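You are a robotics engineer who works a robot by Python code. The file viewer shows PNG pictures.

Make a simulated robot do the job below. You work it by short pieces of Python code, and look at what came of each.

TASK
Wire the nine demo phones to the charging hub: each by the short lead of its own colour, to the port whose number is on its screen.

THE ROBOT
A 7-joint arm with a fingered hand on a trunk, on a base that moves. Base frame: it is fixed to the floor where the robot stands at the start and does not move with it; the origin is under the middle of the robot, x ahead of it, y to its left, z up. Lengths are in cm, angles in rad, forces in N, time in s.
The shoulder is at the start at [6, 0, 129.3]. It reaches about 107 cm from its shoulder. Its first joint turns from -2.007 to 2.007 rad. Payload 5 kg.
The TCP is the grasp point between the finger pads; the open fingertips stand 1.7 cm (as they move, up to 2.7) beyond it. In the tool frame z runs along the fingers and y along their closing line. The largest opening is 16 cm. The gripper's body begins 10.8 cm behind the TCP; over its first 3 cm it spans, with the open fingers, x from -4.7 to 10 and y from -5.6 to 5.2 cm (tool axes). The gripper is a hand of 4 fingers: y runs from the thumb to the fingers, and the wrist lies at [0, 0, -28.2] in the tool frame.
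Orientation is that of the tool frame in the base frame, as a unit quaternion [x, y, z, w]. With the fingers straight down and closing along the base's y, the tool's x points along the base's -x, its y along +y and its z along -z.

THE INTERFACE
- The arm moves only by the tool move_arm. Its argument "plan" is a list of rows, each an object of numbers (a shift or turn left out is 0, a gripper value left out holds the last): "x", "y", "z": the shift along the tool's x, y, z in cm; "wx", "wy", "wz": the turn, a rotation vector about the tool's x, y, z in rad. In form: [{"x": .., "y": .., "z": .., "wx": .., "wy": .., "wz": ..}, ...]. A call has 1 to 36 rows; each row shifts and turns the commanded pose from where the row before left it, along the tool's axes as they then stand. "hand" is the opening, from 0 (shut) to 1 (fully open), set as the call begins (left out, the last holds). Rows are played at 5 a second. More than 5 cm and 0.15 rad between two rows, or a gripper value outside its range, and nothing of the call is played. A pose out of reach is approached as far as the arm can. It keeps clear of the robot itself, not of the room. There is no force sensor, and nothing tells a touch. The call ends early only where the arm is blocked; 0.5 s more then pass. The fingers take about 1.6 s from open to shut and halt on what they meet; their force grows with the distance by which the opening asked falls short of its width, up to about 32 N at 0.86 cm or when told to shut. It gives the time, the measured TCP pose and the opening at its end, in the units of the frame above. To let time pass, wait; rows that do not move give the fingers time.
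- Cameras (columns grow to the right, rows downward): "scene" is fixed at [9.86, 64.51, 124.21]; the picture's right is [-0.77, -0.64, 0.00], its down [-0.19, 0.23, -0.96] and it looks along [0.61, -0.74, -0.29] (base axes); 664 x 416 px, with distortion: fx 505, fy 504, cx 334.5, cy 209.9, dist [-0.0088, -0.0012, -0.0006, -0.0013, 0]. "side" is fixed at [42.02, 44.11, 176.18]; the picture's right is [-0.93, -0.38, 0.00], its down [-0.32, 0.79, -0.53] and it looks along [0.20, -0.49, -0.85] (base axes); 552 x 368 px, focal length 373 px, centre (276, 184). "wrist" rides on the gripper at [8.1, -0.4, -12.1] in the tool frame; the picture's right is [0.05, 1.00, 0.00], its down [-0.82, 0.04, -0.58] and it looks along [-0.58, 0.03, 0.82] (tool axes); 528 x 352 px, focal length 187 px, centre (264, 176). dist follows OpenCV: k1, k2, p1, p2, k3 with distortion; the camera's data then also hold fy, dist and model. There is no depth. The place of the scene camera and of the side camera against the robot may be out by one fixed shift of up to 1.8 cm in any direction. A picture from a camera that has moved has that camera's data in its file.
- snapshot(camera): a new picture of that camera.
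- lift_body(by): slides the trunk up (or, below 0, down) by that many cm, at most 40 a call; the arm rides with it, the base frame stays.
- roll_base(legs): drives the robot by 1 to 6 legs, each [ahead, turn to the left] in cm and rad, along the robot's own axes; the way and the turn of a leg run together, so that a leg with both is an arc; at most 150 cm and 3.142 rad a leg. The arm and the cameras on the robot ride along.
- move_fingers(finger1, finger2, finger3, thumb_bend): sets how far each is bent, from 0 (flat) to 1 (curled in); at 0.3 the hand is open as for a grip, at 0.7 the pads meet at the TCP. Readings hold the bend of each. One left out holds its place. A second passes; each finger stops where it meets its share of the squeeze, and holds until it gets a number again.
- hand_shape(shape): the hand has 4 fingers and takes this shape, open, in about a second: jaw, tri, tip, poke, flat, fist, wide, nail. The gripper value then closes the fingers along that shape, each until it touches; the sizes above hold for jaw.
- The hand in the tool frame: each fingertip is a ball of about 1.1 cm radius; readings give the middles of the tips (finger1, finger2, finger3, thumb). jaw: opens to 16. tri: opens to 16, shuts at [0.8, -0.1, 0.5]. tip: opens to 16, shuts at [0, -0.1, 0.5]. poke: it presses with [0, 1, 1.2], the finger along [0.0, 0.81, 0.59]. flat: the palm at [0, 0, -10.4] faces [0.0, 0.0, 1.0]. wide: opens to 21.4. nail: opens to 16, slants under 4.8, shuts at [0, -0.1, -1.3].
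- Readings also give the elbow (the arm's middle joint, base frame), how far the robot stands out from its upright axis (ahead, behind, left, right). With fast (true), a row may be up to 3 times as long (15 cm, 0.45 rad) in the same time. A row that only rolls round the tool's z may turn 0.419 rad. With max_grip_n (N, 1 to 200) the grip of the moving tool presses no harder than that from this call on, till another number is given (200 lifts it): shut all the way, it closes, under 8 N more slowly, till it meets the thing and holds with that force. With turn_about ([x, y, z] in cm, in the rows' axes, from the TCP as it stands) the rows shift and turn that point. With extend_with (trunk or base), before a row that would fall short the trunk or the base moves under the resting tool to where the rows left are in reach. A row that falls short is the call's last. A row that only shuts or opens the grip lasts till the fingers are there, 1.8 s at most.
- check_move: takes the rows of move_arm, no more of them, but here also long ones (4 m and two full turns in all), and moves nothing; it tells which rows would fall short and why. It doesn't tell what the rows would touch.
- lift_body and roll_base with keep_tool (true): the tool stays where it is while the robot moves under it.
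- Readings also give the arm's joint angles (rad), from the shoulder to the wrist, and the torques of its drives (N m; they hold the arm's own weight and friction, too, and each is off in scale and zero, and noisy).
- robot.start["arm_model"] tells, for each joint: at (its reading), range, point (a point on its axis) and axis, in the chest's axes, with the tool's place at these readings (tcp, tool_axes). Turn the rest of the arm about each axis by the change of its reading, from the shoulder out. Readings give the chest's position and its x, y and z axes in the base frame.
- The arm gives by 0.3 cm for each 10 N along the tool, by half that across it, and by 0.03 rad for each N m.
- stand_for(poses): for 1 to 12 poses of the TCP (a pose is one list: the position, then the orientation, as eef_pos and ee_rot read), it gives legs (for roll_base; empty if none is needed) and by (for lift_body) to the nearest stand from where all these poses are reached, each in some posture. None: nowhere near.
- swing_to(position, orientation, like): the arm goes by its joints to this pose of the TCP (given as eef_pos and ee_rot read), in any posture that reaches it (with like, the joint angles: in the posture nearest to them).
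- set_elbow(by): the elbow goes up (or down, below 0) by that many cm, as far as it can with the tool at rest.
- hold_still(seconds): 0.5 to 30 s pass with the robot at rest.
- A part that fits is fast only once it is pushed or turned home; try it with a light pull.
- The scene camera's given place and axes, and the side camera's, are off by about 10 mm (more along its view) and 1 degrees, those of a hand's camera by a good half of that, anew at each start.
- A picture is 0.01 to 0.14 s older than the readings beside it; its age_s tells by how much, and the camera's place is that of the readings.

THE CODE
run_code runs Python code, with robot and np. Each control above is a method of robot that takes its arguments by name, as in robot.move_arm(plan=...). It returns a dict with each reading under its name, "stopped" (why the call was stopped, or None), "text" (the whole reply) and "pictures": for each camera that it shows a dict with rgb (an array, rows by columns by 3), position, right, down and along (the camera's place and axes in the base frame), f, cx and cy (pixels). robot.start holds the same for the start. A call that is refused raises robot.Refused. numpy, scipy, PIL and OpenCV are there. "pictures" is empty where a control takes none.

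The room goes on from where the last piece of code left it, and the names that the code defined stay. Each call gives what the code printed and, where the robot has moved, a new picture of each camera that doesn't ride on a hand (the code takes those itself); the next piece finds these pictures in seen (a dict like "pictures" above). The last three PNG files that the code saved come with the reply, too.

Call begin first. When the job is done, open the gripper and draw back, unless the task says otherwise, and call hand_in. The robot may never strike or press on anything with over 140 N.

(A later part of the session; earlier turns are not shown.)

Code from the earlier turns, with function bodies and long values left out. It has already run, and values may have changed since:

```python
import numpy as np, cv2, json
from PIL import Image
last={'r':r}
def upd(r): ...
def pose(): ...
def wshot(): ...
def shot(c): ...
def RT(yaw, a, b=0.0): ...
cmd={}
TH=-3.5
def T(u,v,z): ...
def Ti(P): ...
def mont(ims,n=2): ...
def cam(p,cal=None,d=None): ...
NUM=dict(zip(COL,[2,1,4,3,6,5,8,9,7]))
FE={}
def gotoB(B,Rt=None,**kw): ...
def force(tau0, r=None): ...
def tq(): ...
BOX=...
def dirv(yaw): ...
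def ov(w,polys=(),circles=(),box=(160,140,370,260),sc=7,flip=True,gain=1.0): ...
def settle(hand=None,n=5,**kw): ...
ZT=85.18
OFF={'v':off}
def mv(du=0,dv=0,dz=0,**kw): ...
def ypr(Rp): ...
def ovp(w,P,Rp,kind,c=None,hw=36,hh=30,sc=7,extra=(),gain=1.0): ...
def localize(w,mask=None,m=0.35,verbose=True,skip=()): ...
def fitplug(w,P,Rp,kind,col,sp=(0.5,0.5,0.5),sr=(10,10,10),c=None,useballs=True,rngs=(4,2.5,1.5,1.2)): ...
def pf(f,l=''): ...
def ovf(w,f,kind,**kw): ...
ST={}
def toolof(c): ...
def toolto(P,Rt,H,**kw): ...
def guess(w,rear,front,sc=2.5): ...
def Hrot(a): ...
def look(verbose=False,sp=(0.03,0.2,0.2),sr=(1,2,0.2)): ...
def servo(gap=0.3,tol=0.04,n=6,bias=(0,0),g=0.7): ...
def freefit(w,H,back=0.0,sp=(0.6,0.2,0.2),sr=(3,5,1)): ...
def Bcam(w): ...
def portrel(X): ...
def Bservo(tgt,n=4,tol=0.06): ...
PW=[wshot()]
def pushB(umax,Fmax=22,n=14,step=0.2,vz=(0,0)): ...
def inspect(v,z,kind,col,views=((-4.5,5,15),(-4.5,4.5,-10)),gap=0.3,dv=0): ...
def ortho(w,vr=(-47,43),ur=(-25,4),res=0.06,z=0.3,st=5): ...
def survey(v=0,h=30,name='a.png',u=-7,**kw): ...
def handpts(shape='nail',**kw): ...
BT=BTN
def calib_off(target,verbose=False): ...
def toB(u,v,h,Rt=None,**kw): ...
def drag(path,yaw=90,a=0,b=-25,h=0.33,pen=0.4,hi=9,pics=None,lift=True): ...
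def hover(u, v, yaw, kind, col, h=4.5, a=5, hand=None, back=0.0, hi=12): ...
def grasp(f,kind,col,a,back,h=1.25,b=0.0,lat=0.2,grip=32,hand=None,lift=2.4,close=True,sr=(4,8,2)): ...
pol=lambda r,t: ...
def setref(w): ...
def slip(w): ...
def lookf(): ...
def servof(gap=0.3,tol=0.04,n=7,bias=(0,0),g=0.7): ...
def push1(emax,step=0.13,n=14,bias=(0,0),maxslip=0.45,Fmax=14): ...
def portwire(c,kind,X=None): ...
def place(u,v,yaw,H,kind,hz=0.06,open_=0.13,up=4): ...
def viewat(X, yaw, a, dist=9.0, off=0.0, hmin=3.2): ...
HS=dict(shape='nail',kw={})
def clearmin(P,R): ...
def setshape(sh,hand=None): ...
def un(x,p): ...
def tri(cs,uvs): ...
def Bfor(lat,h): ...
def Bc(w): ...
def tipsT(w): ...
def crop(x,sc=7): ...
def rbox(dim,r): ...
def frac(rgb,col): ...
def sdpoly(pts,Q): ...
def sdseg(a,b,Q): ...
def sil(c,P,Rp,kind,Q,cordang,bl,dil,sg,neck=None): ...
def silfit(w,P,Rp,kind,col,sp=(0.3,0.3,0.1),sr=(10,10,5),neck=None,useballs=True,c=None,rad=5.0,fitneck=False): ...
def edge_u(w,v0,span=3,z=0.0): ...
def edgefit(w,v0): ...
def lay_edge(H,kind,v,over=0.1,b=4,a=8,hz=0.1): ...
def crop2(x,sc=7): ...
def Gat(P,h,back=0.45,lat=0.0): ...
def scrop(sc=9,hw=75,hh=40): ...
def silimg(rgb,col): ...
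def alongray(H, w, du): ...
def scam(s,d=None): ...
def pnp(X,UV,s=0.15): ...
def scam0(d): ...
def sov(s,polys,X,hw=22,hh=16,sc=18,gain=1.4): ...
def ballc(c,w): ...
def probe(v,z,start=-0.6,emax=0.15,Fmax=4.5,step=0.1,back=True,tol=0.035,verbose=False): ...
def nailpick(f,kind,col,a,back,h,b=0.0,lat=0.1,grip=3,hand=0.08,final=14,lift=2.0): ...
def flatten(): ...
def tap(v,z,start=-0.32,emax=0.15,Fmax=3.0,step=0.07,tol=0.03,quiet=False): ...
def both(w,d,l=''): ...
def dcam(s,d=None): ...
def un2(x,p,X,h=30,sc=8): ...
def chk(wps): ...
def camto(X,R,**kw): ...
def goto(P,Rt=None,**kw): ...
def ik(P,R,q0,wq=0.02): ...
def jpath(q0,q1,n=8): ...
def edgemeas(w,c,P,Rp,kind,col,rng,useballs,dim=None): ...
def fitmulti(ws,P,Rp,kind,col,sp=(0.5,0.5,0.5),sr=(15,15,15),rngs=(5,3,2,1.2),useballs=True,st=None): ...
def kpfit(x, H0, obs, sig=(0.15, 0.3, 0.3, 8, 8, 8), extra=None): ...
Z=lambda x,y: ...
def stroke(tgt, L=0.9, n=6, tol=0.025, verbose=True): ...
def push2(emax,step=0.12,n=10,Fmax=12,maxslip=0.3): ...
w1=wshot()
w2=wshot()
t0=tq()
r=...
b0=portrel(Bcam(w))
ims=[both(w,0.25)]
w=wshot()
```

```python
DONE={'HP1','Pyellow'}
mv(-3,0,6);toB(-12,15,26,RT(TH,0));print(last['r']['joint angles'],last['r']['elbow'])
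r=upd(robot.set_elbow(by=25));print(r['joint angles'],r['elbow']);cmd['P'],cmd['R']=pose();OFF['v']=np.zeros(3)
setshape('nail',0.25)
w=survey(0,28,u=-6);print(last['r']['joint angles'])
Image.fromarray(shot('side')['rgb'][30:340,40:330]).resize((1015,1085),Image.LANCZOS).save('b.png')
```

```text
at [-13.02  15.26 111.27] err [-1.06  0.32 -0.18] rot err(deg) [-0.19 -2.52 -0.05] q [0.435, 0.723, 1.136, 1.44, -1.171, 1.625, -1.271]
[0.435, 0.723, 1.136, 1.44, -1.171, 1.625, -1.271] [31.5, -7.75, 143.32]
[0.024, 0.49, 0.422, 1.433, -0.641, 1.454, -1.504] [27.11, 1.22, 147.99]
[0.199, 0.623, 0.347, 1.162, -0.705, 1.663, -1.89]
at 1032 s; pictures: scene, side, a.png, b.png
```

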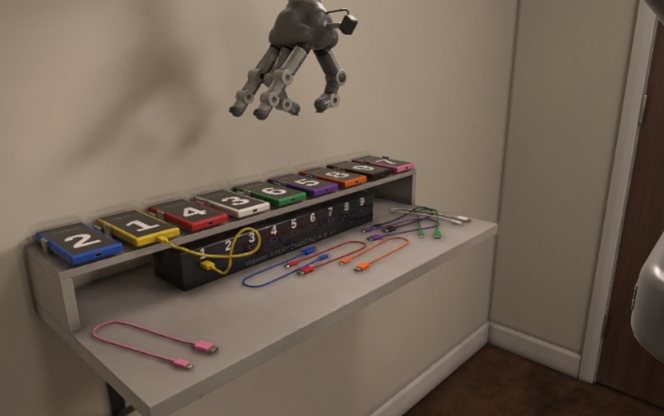

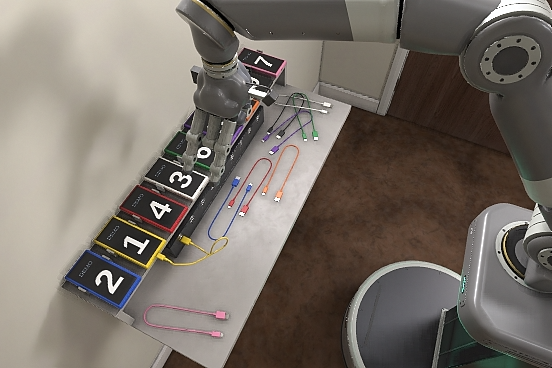

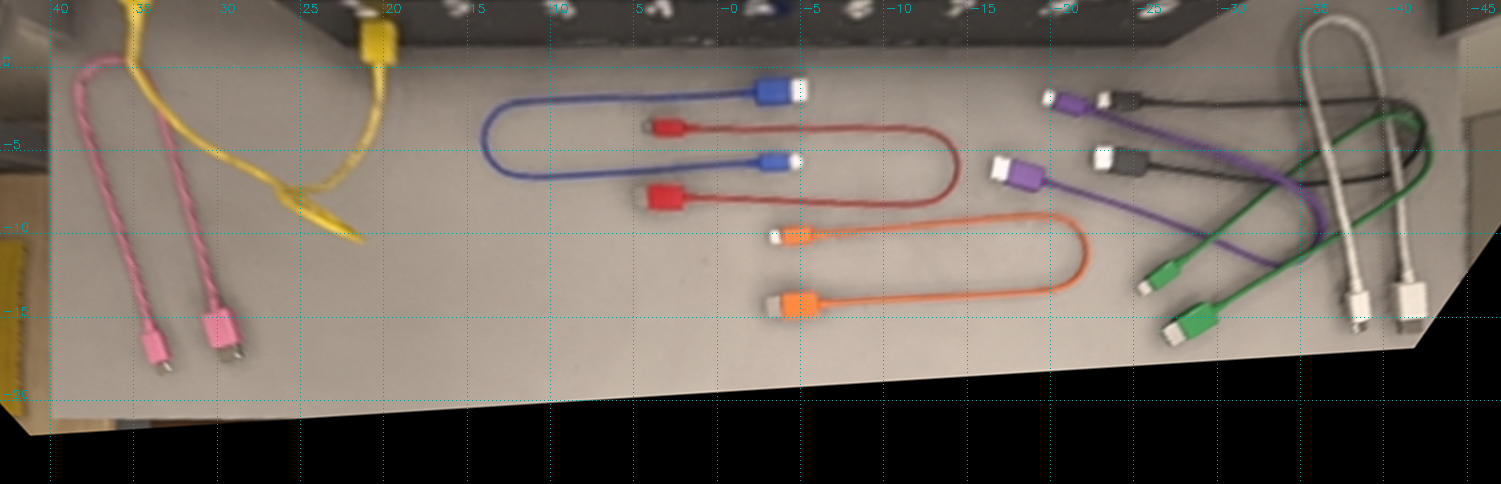

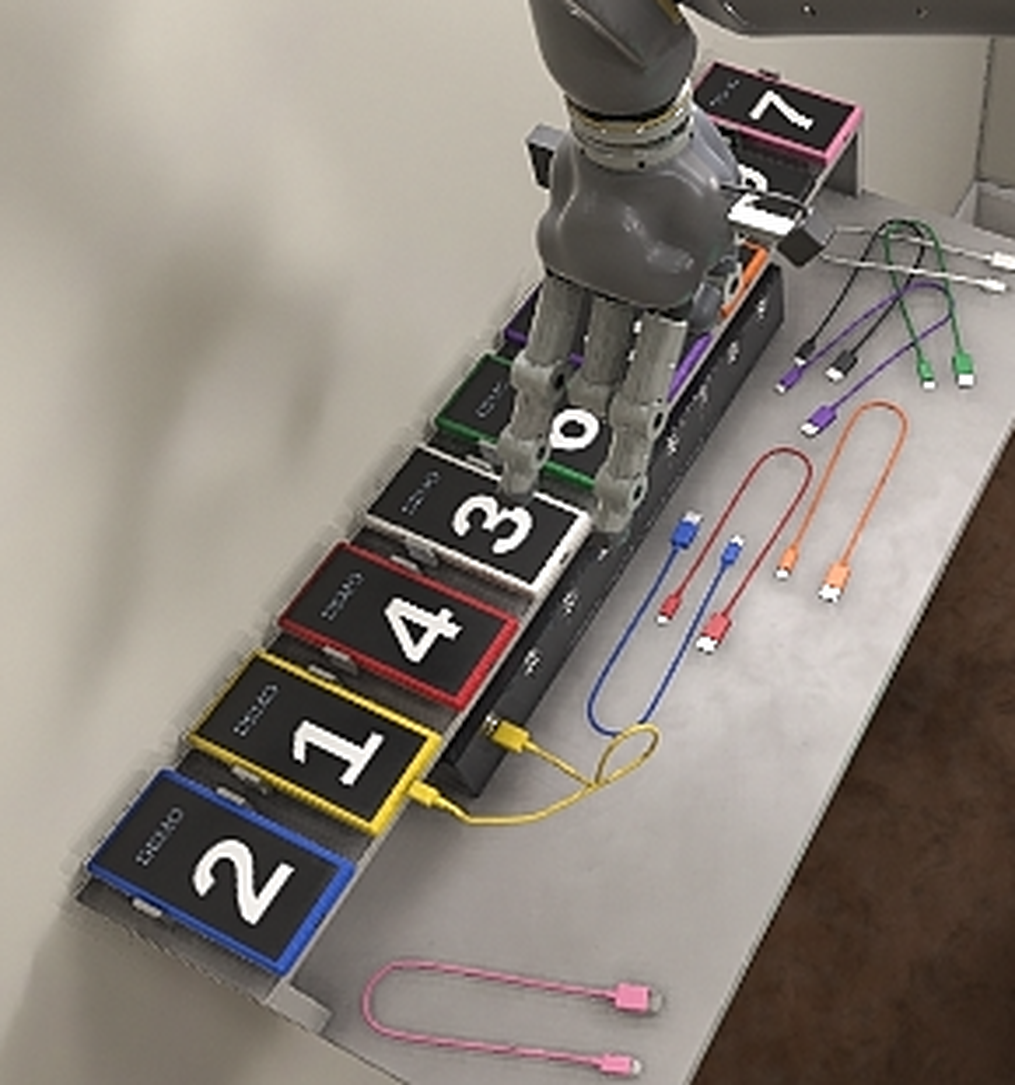

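```python
def thumbT(w):
    p,R=toolof(cam(w));return Ti(p+R.apply(w['tips'][3]))-[0,0,ZT]
def slide(path,yaws,a=0,b=0,h=0.76,pen=0.12,hi=7,lift=True,step=0.8,pics=None,off=(0,0)):
    # thumb (poke shape) pressed on a plug or cord and moved along path, the hand turning about the vertical
    Rk=lambda y:RT(TH+y,a,b);u,v=path[0]
    toB(u-0.6*hi*np.sin(np.radians(a))*np.cos(np.radians(yaws[0])),v,hi,Rk(yaws[0]));toB(u,v,h+2.6,step=2,pad=1);calib_off(None);toB(u,v,h+1.8,pad=1);w=calib_off(None);t0=tq()
    if pics is not None: pics.append(w)
    z=h+1.2-pen;toB(u,v,z,step=0.3,pad=1)
    def note():
        w=wshot();k=localize(w,verbose=False,skip=DONE);print('thumb',thumbT(w),k,'F',force(t0))
        if pics is not None: pics.append(w)
    note()
    for q,y in zip(path[1:],yaws[1:]):
        toB(q[0],q[1],z,Rk(y),step=step,rstep=0.06);note()
    if lift: mv(dz=1.5,step=0.5);goto(cmd['P']-cmd['R'].apply([0,0,hi-3]))
toB(-10,-3,14,RT(TH,20));setshape('poke',0.0)
for q in((-1.5,-3.3),(-1.8,8)): print(clearmin(T(*q,ZT+1.85)-RT(TH,32).apply(BT),RT(TH,32)))
pics=[];slide([(-1.55,-3.3),(-1.6,2),(-1.9,8.2)],[0,0,0],a=32,b=3,pics=pics)
w=survey(8,24,u=-8,vr=(-25,42),res=0.045)
Image.fromarray(mont([ov(x,box=(204,120,324,230),sc=3) for x in pics],4)).save('b.png')
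```

```text
(np.float64(0.7704868614272895), 'f3/hub')
(np.float64(1.0704868614272982), 'f3/hub')
thumb [-1.46 -3.35  2.17] 5 F [-2.51  0.88 -3.72]
thumb [-1.47  1.98  1.72] 7 F [-1.51 -1.23  1.46]
thumb [-1.9   8.04  1.88] 7 F [-1.49 -1.64  2.1 ]
at 1051 s; pictures: scene, side, a.png, b.png
```

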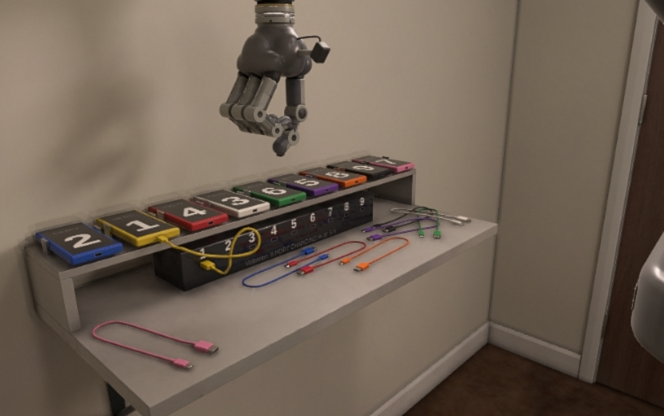

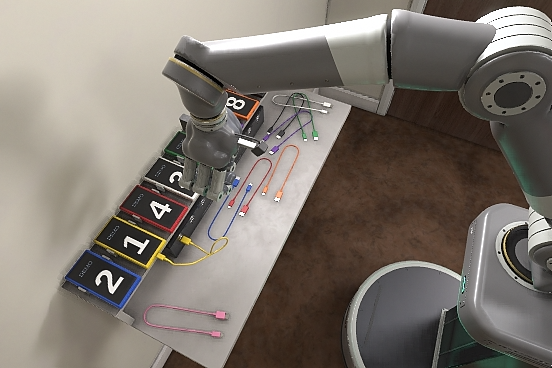

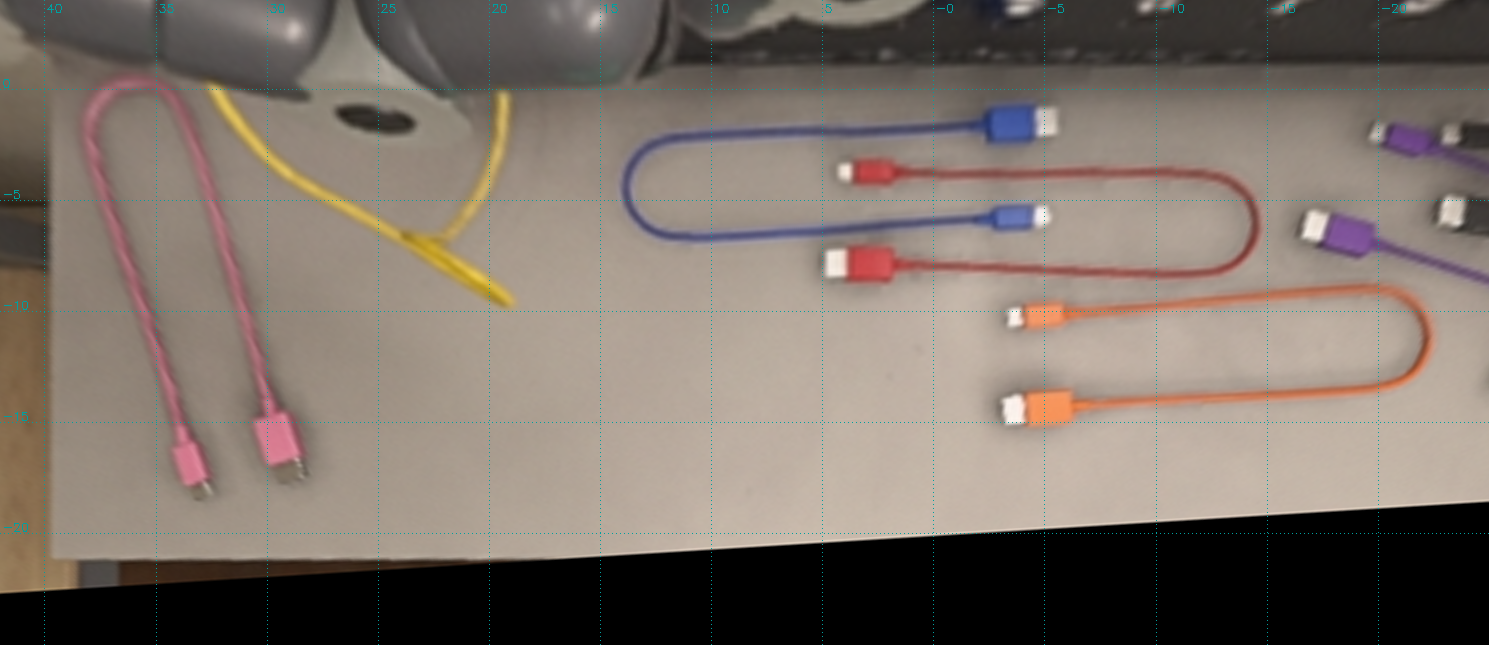

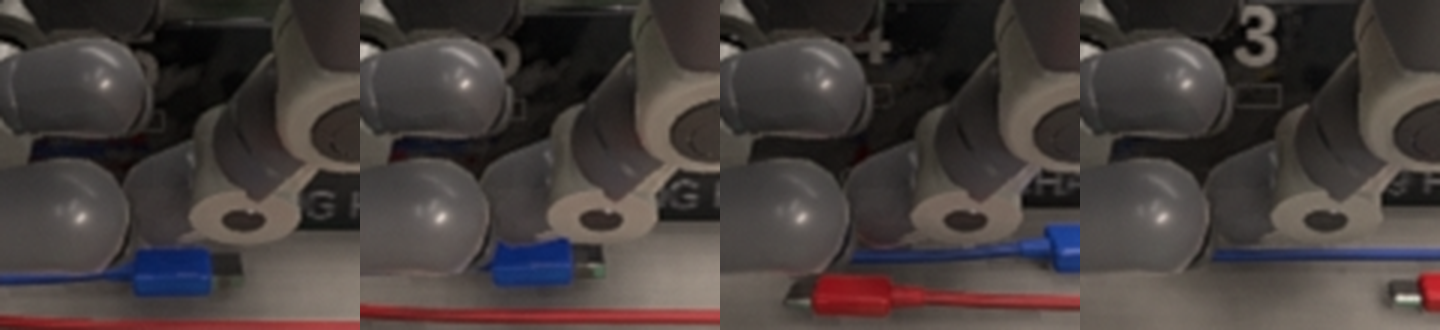

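```python
for q in((-1.6,-3.3),(-1.8,8)): print(clearmin(T(*q,ZT+1.85)-RT(TH,25,-25).apply(BT),RT(TH,25,-25)))
pics=[];slide([(-1.6,-3.5),(-1.6,-2.5),(-1.7,2),(-1.9,8.2)],[0,0,0,0],a=25,b=-25,pics=pics,pen=0.12)
w=survey(8,24,u=-6,vr=(-25,42),res=0.045)
Image.fromarray(mont([ov(x,box=(204,120,324,230),sc=3) for x in pics],5)).save('b.png')
```

```text
(np.float64(0.33839545048658826), 'f3/hub')
(np.float64(0.47992784110422804), 'f1/table')
thumb [-1.54 -3.68  2.31] 8 F [ -0.22  -0.81 -11.96]
thumb [-1.47 -3.2   2.23] 7 F [  0.72   1.64 -10.01]
thumb [-1.74  1.79  1.75] 9 F [0.08 0.32 0.36]
thumb [-1.96  7.99  1.9 ] 12 F [ 1.61 -0.2   0.48]
at 1064 s; pictures: scene, side, a.png, b.png
```

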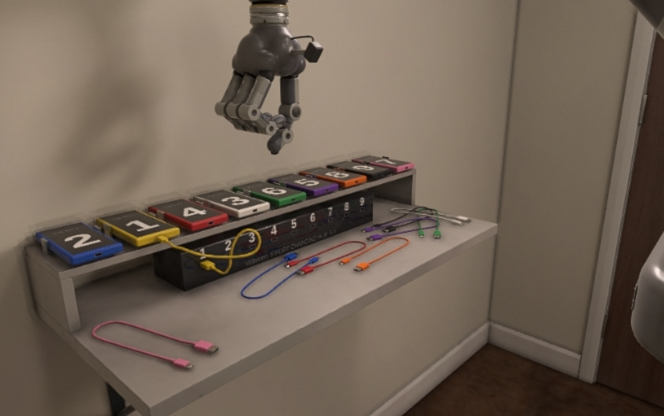

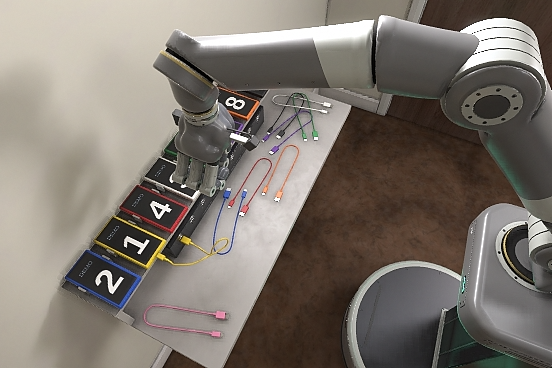

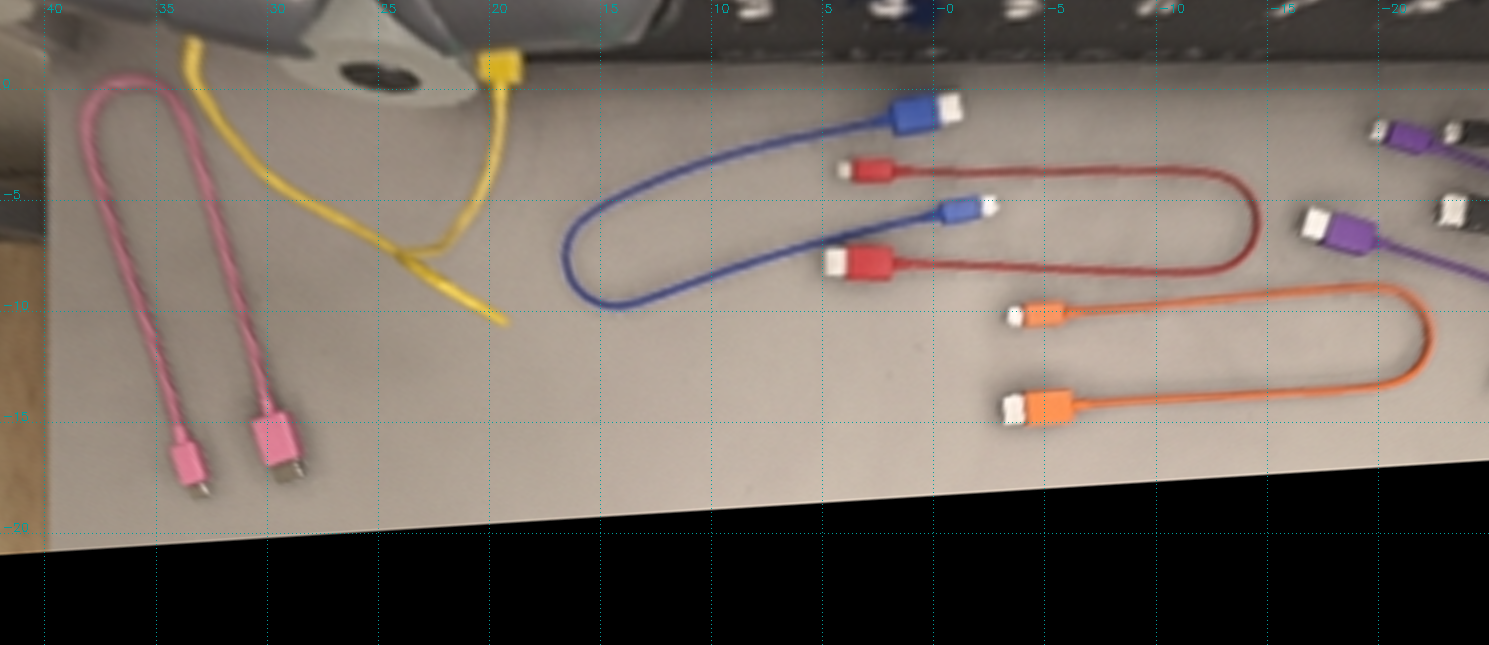

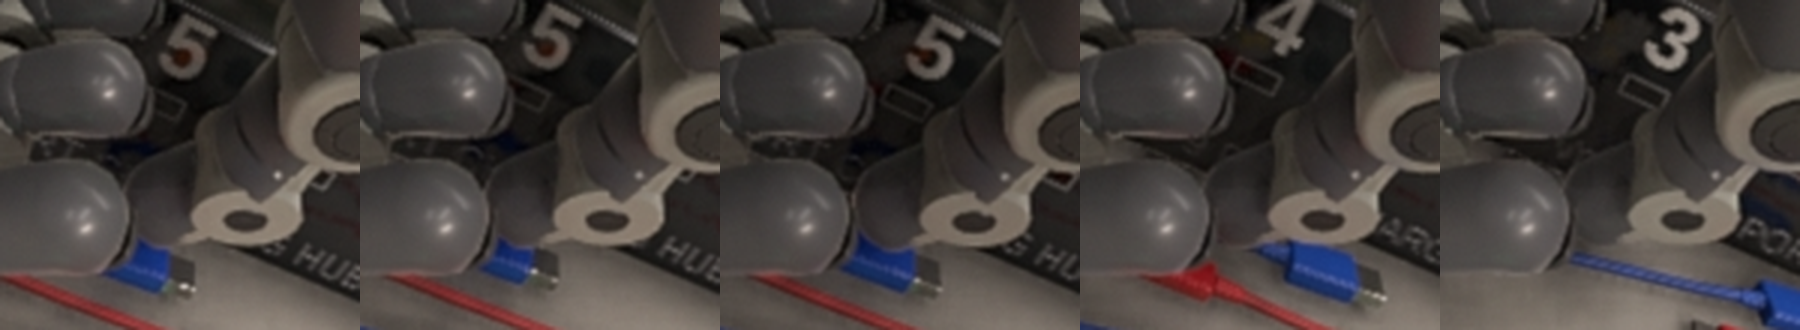

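```python
pics=[];drag([(-2.6,8.3),(-3.0,12.6),(-6,13),(-15,12.5)],pen=0.15,pics=pics)
w=survey(8,24,u=-6,vr=(-25,42),res=0.045)
```

```text
thumb [-2.46  8.26  1.59] 4 F [-0.71  0.03  0.55]
thumb [-14.88  12.52   1.56] 6 F [ 2.84 -2.29 -9.59]
at 1082 s; pictures: scene, side, a.png
```

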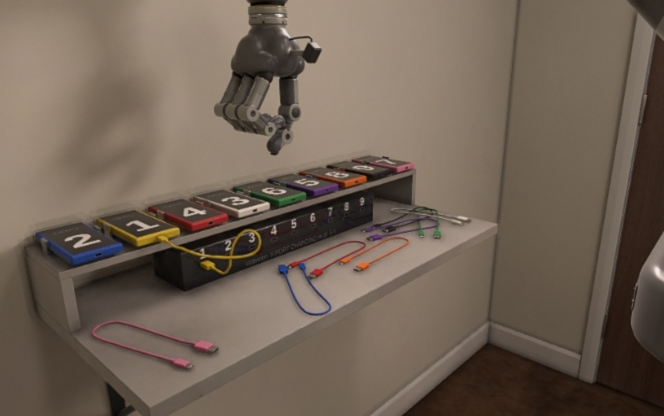

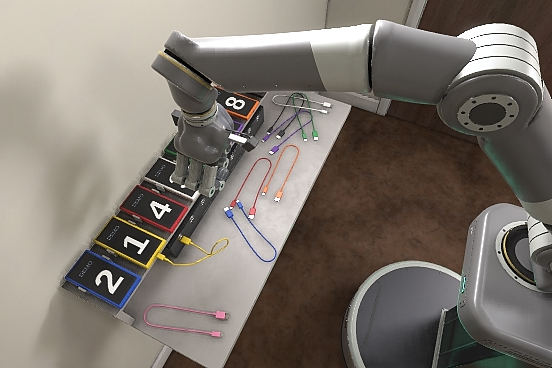

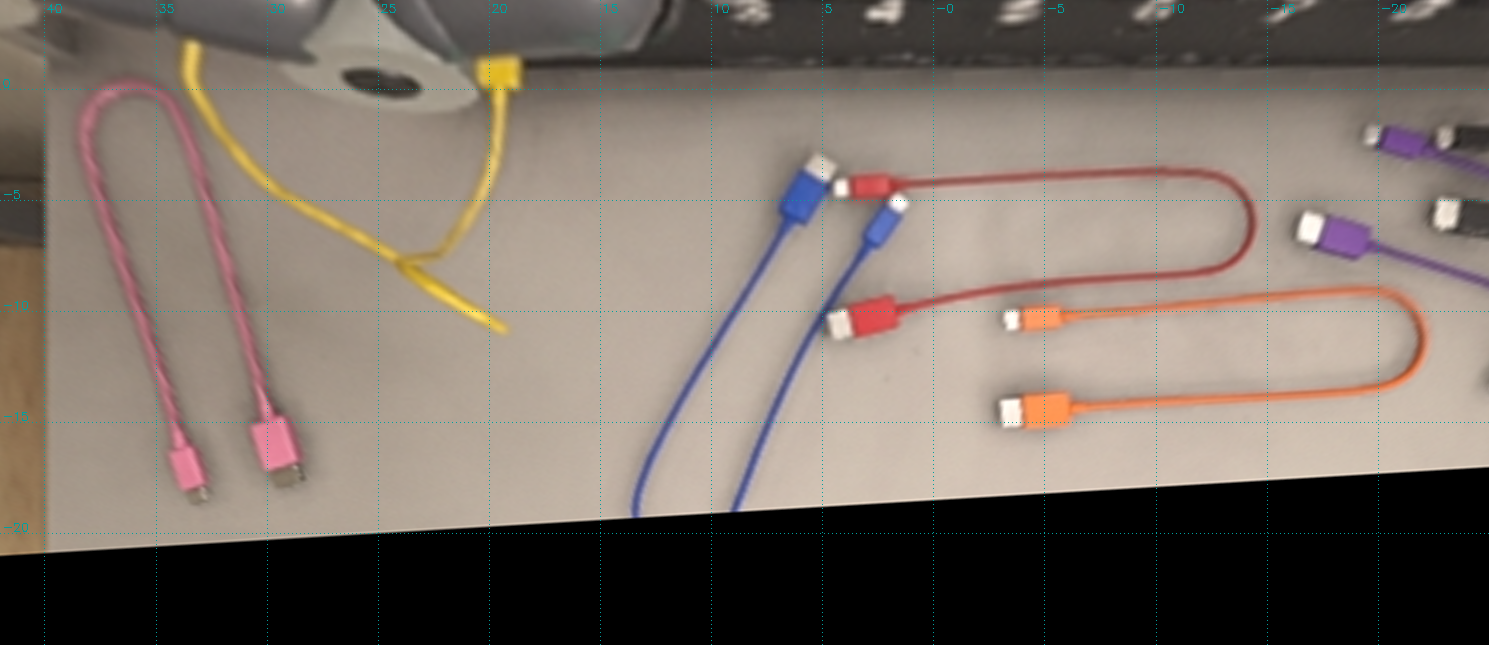

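```python
pics=[];drag([(-8.0,5.2),(-7.2,9),(-7.0,12.0)],pen=-0.12,pics=pics)
w=survey(8,24,u=-9,vr=(-25,42),res=0.045)
```

```text
thumb [-7.85  5.26  1.78] 7 F [ 1.37  0.31 -1.36]
thumb [-6.7  11.84  1.82] 5 F [-0.31 -0.42  2.28]
at 1097 s; pictures: scene, side, a.png
```

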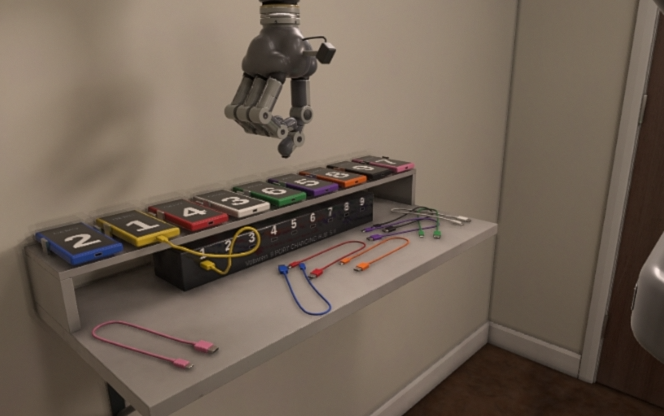

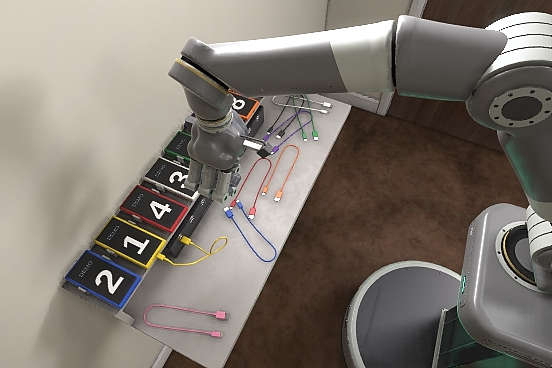

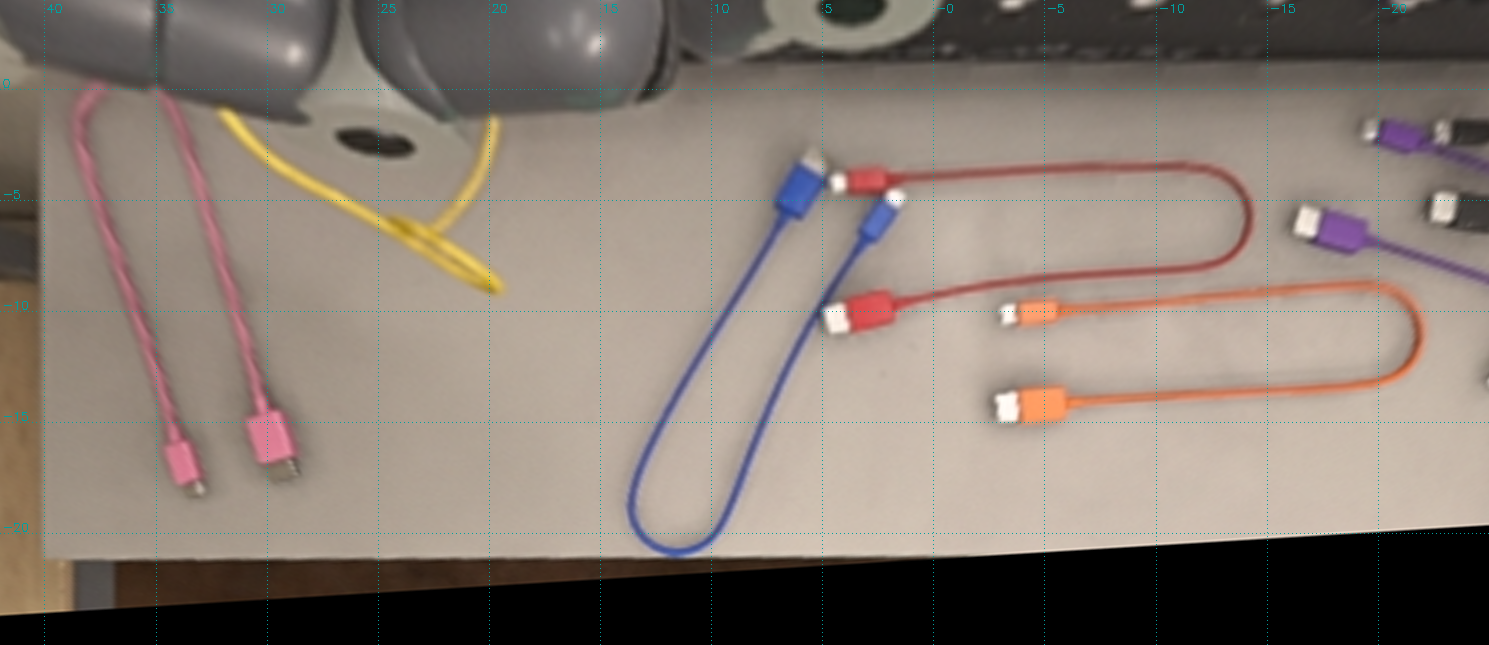

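```python
def plough(path,yaw=90,a=0,b=-25,zc=1.53,hi=8,lift=True,step=0.8,pics=None,nail=True):
    Rk=RT(TH+yaw,a,b);off=Ti(0.84*dirv(yaw+90))[:2]-Ti(np.zeros(3))[:2] if nail else np.zeros(2)
    path=[np.array(q,float)+off for q in path];u,v=path[0]
    toB(u,v,hi,Rk);toB(u,v,3.0,step=2,pad=1);calib_off(None);t0=tq();z=zc
    toB(u,v,z,step=0.4,pad=1)
    def fix():
        nonlocal z
        w=wshot();k=localize(w,verbose=False,skip=DONE);t=thumbT(w);F=force(t0);print('  thumb',t,k,'F',F)
        if pics is not None: pics.append(w)
        if k>=3: z+=np.clip(0.8*(zc-t[2]),-0.15 if F[2]>-5 else 0.0,0.2)
        return t
    t=fix()
    if abs(t[2]-zc)>0.06: toB(u,v,z,pad=1)
    for q0,q1 in zip(path[:-1],path[1:]):
        n=int(np.ceil(np.linalg.norm(q1-q0)/5))
        for i in range(n):
            q=q0+(q1-q0)*(i+1)/n;toB(q[0],q[1],z,step=step);fix()
    if lift: mv(dz=1.5,step=0.5);mv(dz=hi-3)
plough([(-7.2,5.2),(-6.6,7.0),(-6.2,12.0)])
w=survey(8,24,u=-9,vr=(-25,42),res=0.045)
```

```text
thumb [-7.93  5.36  1.58] 6 F [-0.47 -0.01  0.65]
  thumb [-7.29  7.2   1.6 ] 5 F [ 0.43  0.33 -0.82]
  thumb [-7.12  9.9   1.57] 0 F [-1.33 -0.37  1.34]
  thumb [-6.91 12.16  1.65] 6 F [-1.37 -0.54  1.66]
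at 1112 s; pictures: scene, side, a.png
```

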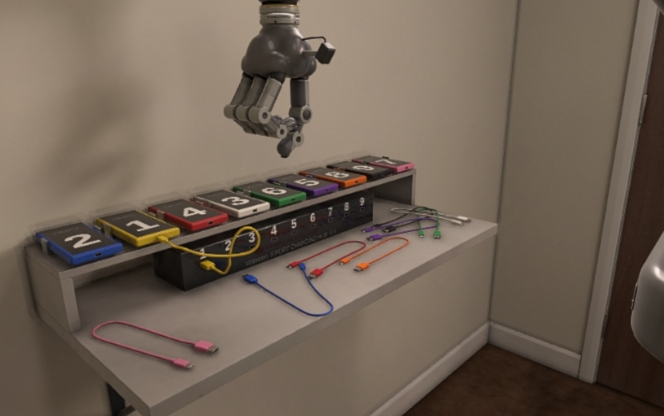

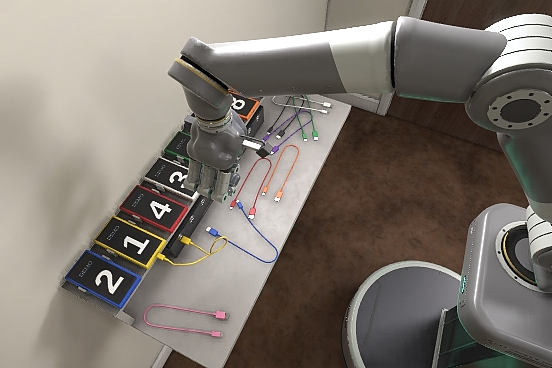

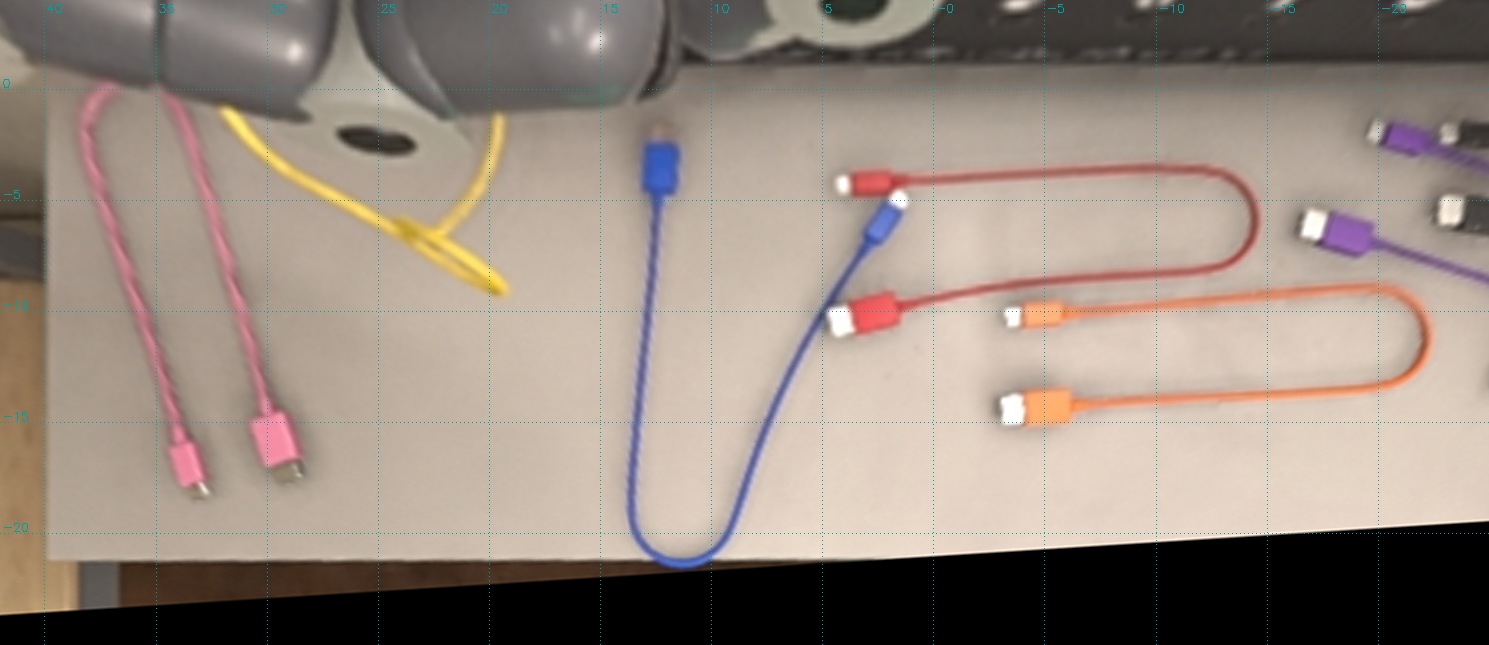

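```python
Rk=RT(TH+90,0,-10)
toB(-8.5,9,12,Rk);toB(-8.5,9,2.6,step=2);toB(-8,20,2.6,step=1.0);toB(-8,28,2.6,step=1.0,pad=2);s1=shot('scene');sd1=shot('side')
toB(-8.5,10,2.8,step=1.5);toB(-9,10,14)
w=survey(14,24,u=-9,vr=(-10,42),res=0.045)
Image.fromarray(np.hstack([s1['rgb'][150:400,50:350],sd1['rgb'][118:368,60:360]])).resize((1500,625),Image.LANCZOS).save('b.png')
```

```text
at 1129 s; pictures: scene, side, a.png, b.png
```

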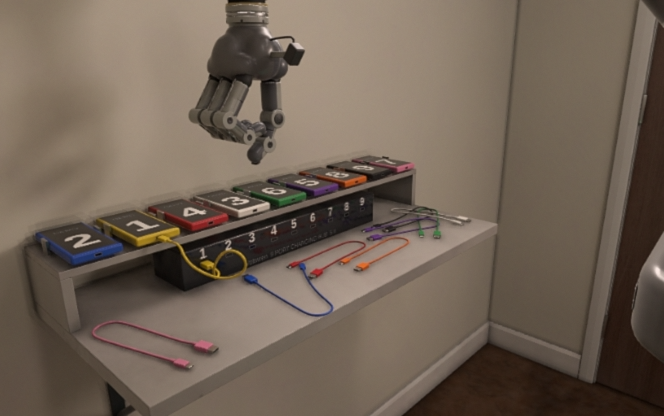

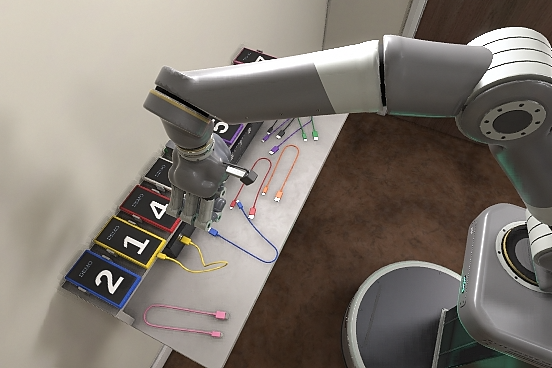

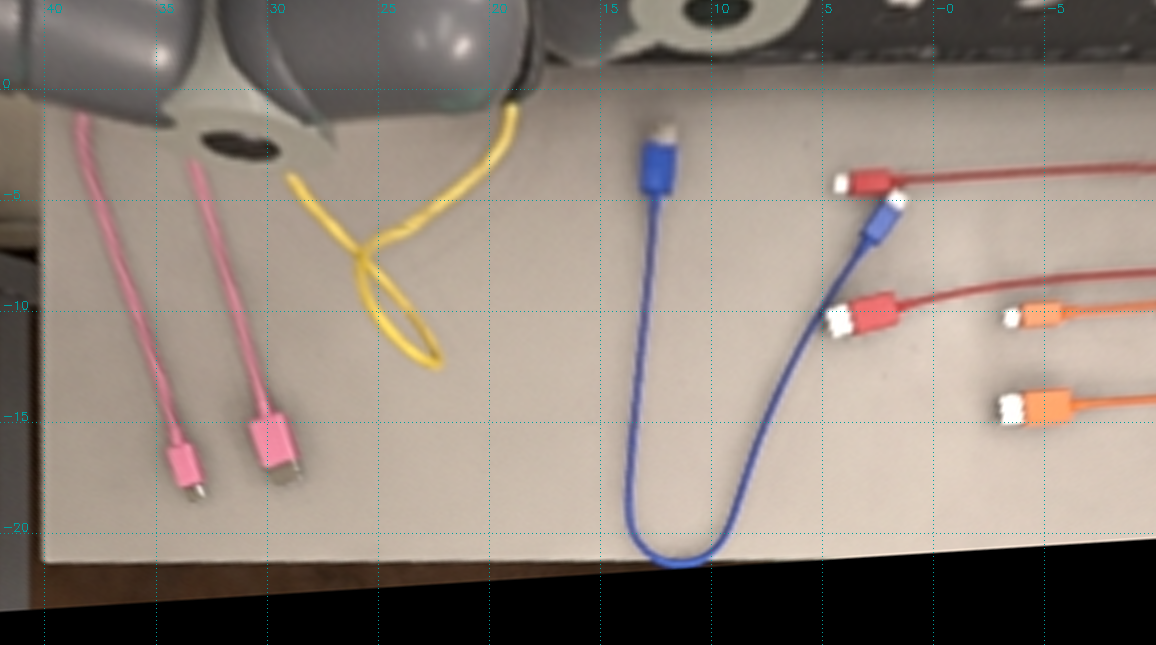

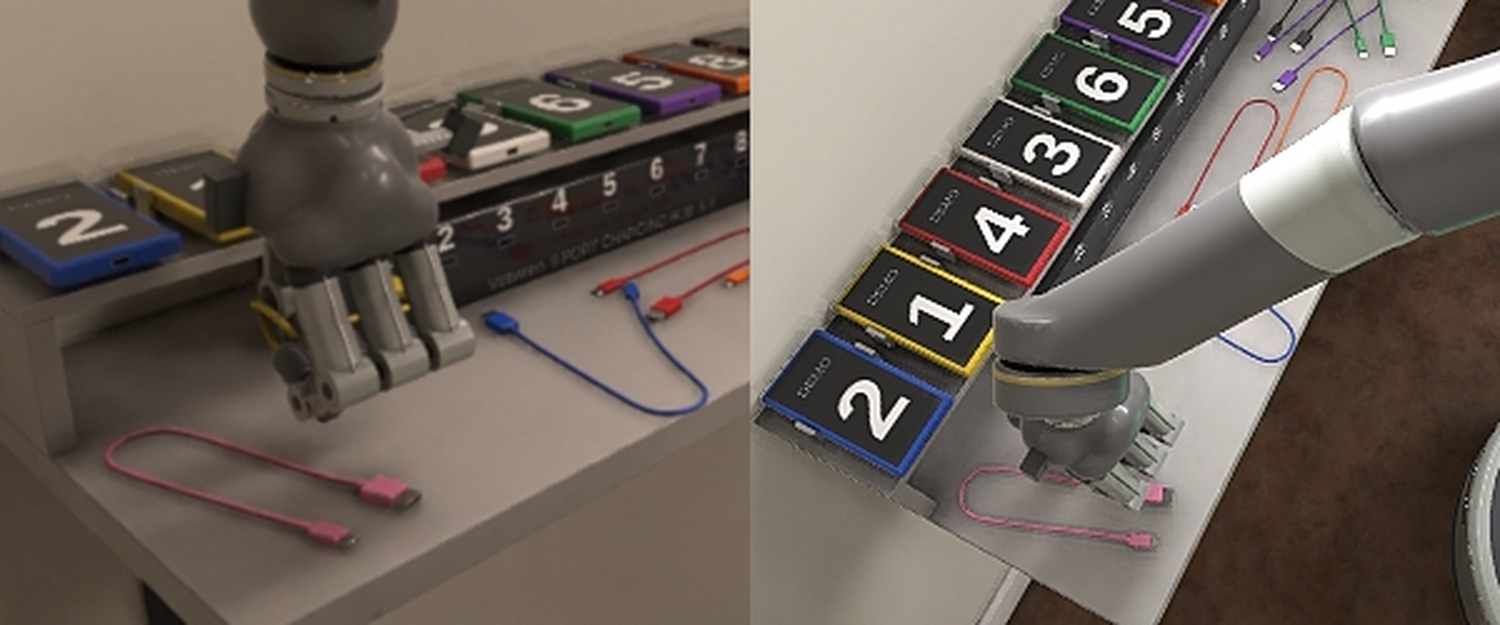

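```python
def task(kind,col):
    k='P'+col if kind=='C' else 'HP%d'%NUM[col]
    ST.update(kind=kind,col=col,port=FE[k]['X'].copy(),key=k,skip=tuple(DONE)+(k,))
print(NUM)
task('A','blue');setshape('nail',0.1)
w,f=hover(-3.6,12.3,-2,'A','blue',h=5.5,a=22,back=1.0,hi=13)
im=ovf(w,f,'A')
ws,g=nailpick(f,'A','blue',42,1.3,1.5,b=5,lat=0.05,hand=0.095,final=14,lift=2.6)
Image.fromarray(im).save('b.png')
```

```text
{'blue': 2, 'yellow': 1, 'red': 4, 'white': 3, 'green': 6, 'purple': 5, 'orange': 8, 'black': 9, 'pink': 7}
hover [-3.7  12.2  85.56] [-4.54  0.    0.  ] rms 0.4 n 53 dx [ 0.   -0.   -0.    0.   -0.   -0.08]
near [-3.68 12.2  85.37] [-4.31 -0.   -0.  ] rms 0.48 n 44 dx [ 0.02  0.   -0.19 -0.    0.    0.23]
Traceback (most recent call last):
  File "code112", line 10, in nailpick
    G=Gat(g[0],h);t0=tq();gotoB(G-OFF['v'],Rg,step=0.35,pad=1)
                          ~~~~~^^^^^^^^^^^^^^^^^^^^^^^^^^^^^^^
  File "code15", line 8, in gotoB
    return goto(np.array(B)-Rt.apply(BT),Rt,**kw)
  File "code130", line 5, in goto
    r=_goto1(P,Rt,**kw);p,R=pose()
  File "code81", line 21, in goto
    if d<min(-0.15,d0-0.02): raise RuntimeError('would touch %s %.2f at t=%.2f'%(k,d,t))
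                             ^^^^^^^^^^^^^^^^^^^^^^^^^^^^^^^^^^^^^^^^^^^^^^^^^^^^^^^^^^^
RuntimeError: would touch f1/table -0.16 at t=1.00
at 1145 s; pictures: scene, side
```

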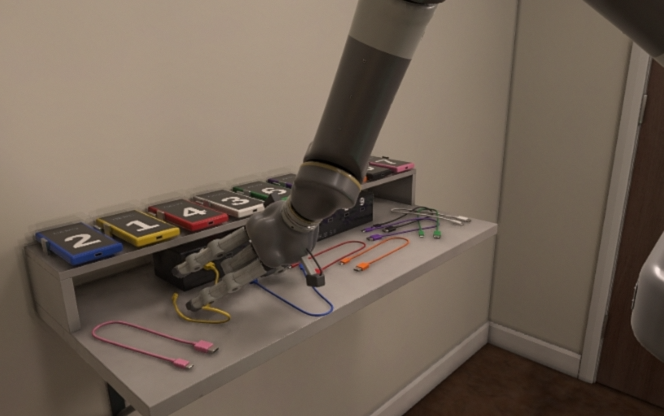

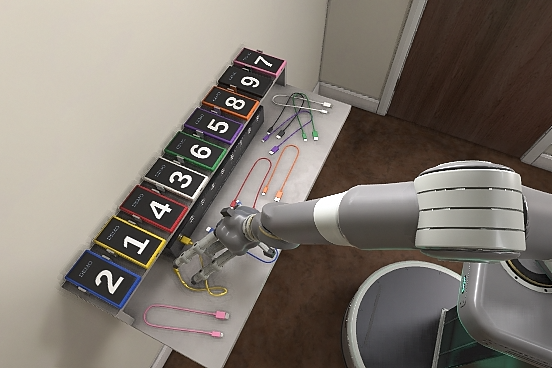

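```python
def clearmin(P,R):
    L=handpts(shape=HS['shape'],**HS['kw']);Q=Ti(np.array(P)+R.apply(np.array([l[1] for l in L])));rr=np.array([l[2] for l in L]);best=(9,'')
    for bn,b in BOX.items():
        lo=np.array(b[0::2]);hi=np.array(b[1::2])
        d=np.linalg.norm(np.maximum(0,np.maximum(lo-Q,Q-hi)),axis=1)-rr
        for l,dd in zip(L,d):
            if l[0] in('thumb','f2'): dd+=0.9 if bn=='table' else 0.45
            if l[0]=='f1' and bn=='table': dd+=0.35
            if dd<best[0]: best=(dd,l[0]+'/'+bn)
    return best
w=wshot();print(localize(w),tipsT(w));ims=[ovp(w,f[0],f[1],'A',hw=22,hh=22,sc=12,gain=1.5)]
for col in('blue','any'):
    g=fitplug(w,f[0],f[1],'A',col,sp=(0.08,0.3,0.2),sr=(0.1,0.1,0.5),rngs=(4,2.5,1.5));pf(g);ims.append(ovf(w,g,'A',hw=22,hh=22,sc=12,gain=1.5))
Image.fromarray(mont(ims,3)).save('a.png')
```

```text
loc ['H1', 'H2', 'HP2', 'H3', 'HP3', 'Pwhite', 'H6', 'HP6', 'Ppurple', 'H7', 'HP7'] rms 0.12 d [-0.07 -0.02  0.08] [-0.03  0.04  0.06]
11 [[-6.51, 25.22, 1.5], [-4.79, 14.12, 2.24], [-1.99, 24.36, 5.38], [-5.25, 10.4, 2.08]]
 [-3.71 12.23 85.37] [-4.53  0.01  0.  ] rms 0.68 n 44 dx [-0.01  0.03 -0.19  0.   -0.01  0.02]
 [-3.69 12.28 85.51] [-4.55  0.01  0.  ] rms 0.58 n 43 dx [ 0.01  0.09 -0.05  0.   -0.01 -0.  ]
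at 1147 s; pictures: a.png
```

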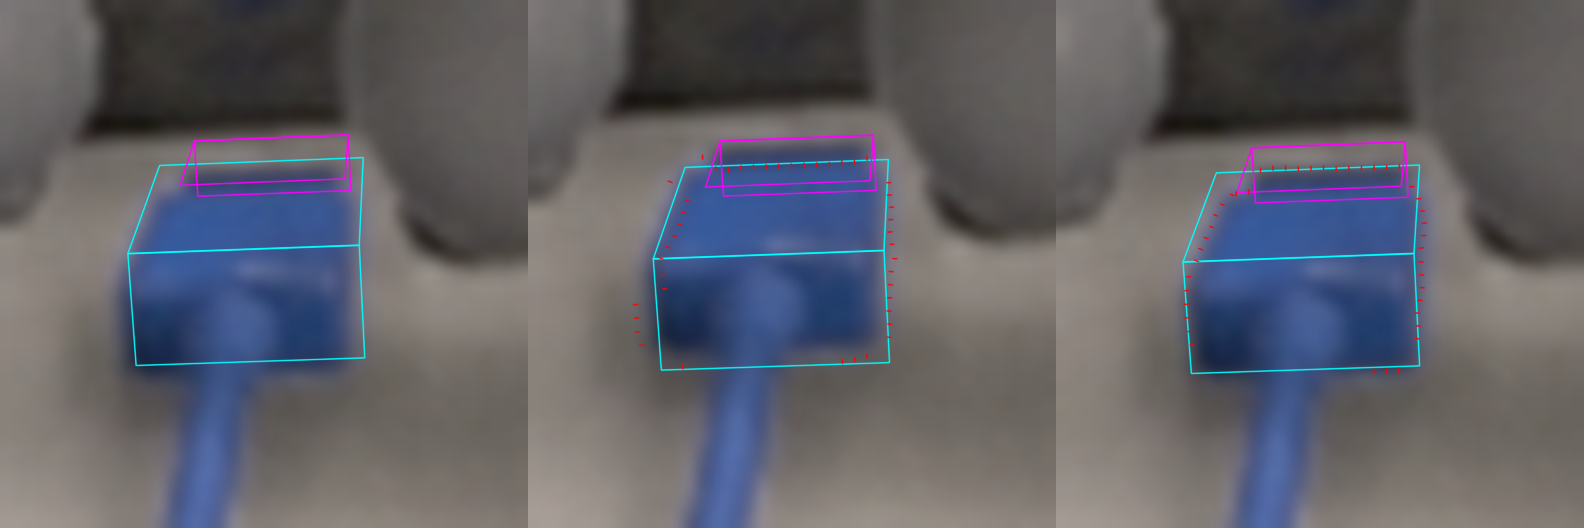

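```python
ZT=85.09;BOX['table']=(-21.4,18,-45.1,40.5,83.1,85.1)
def nailpick(f,kind,col,a,back,h,b=0.0,lat=0.05,grip=3,hand=0.08,final=14,lift=2.0,start=3.4):
    Pp,Rp=f[0],f[1];yaw=ypr(Rp)[0];Rg=RT(TH+yaw,a,b)
    def Gat(P,hh):
        G=P-back*dirv(yaw)+lat*dirv(yaw+90);G[2]=ZT+hh;return G
    if hand is not None: settle(hand,max_grip_n=32)
    if start: gotoB(Gat(Pp,start)-OFF['v'],Rg,step=1.5,pad=1);calib_off(None)
    gotoB(Gat(Pp,h+0.7)-OFF['v'],Rg,step=0.7,pad=1);w=calib_off(None)
    g=fitplug(w,Pp,Rp,kind,'any',sp=(0.05 if a>30 else 0.2,0.3,0.1 if a>30 else 0.02),sr=(0.1,0.1,0.3),rngs=(3,2,1.5));pf(g,'near')
    G=Gat(g[0],h);t0=tq();gotoB(G-OFF['v'],Rg,step=0.35,pad=1)
    for i in range(3):
        w0=wshot();k=localize(w0,verbose=False,skip=DONE);d=G-Bc(w0);F=force(t0);print('  B err',(Ti(G)-Ti(Bc(w0))).round(2),k,F)
        if k<3 or (abs(d[2])<0.06 and np.abs(d).max()<0.15) or F[2]<-5: break
        goto(cmd['P']+0.8*d,pad=1)
    r=settle(0.0,max_grip_n=grip,n=8);w1=wshot();k=localize(w1,verbose=False,skip=DONE);print('  closed',r['fingertips'][1],r['fingertips'][3],force(t0),tipsT(w1),k)
    mv(dz=lift,step=0.7,pad=1);w2=wshot();ws=[w0,w1,w2]
    for g_ in ([8,final] if final>8 else [final]):
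        r=settle(0.0,max_grip_n=g_)
    x=wshot();localize(x,verbose=False,skip=DONE);ws.append(x);print('  held',r['fingertips'])
    Image.fromarray(mont([ov(x,box=(246,138,290,182),sc=10,gain=1.4) for x in ws],4)).save('a.png')
    return ws,g
P=T(-3.62,12.27,ZT+0.38);f=(P,f[1],f[2])
ws,g=nailpick(f,'A','blue',42,1.3,1.58,b=5,hand=None,lift=2.8,start=None)
```

```text
near [-3.62 12.29 85.5 ] [-4.54  0.01  0.  ] rms 0.62 n 44 dx [ 0.    0.02  0.03 -0.   -0.01 -0.  ]
  B err [ 0.05 -0.08 -0.04] 12 [-2.28 -0.16 -0.2 ]
  closed [-0.01, 1.39, -1.12] [-0.03, -1.73, -1.35] [-0.96 -2.45 -2.94] [[-6.15, 24.99, 0.83], [-4.75, 14.07, 1.72], [-1.26, 23.39, 4.08], [-5.14, 10.97, 1.58]] 11
  held [[3.0, 9.55, 0.38], [-0.01, 1.39, -1.12], [-2.98, 10.66, -0.11], [-0.03, -1.73, -1.35]]
at 1157 s; pictures: scene, side, a.png
```

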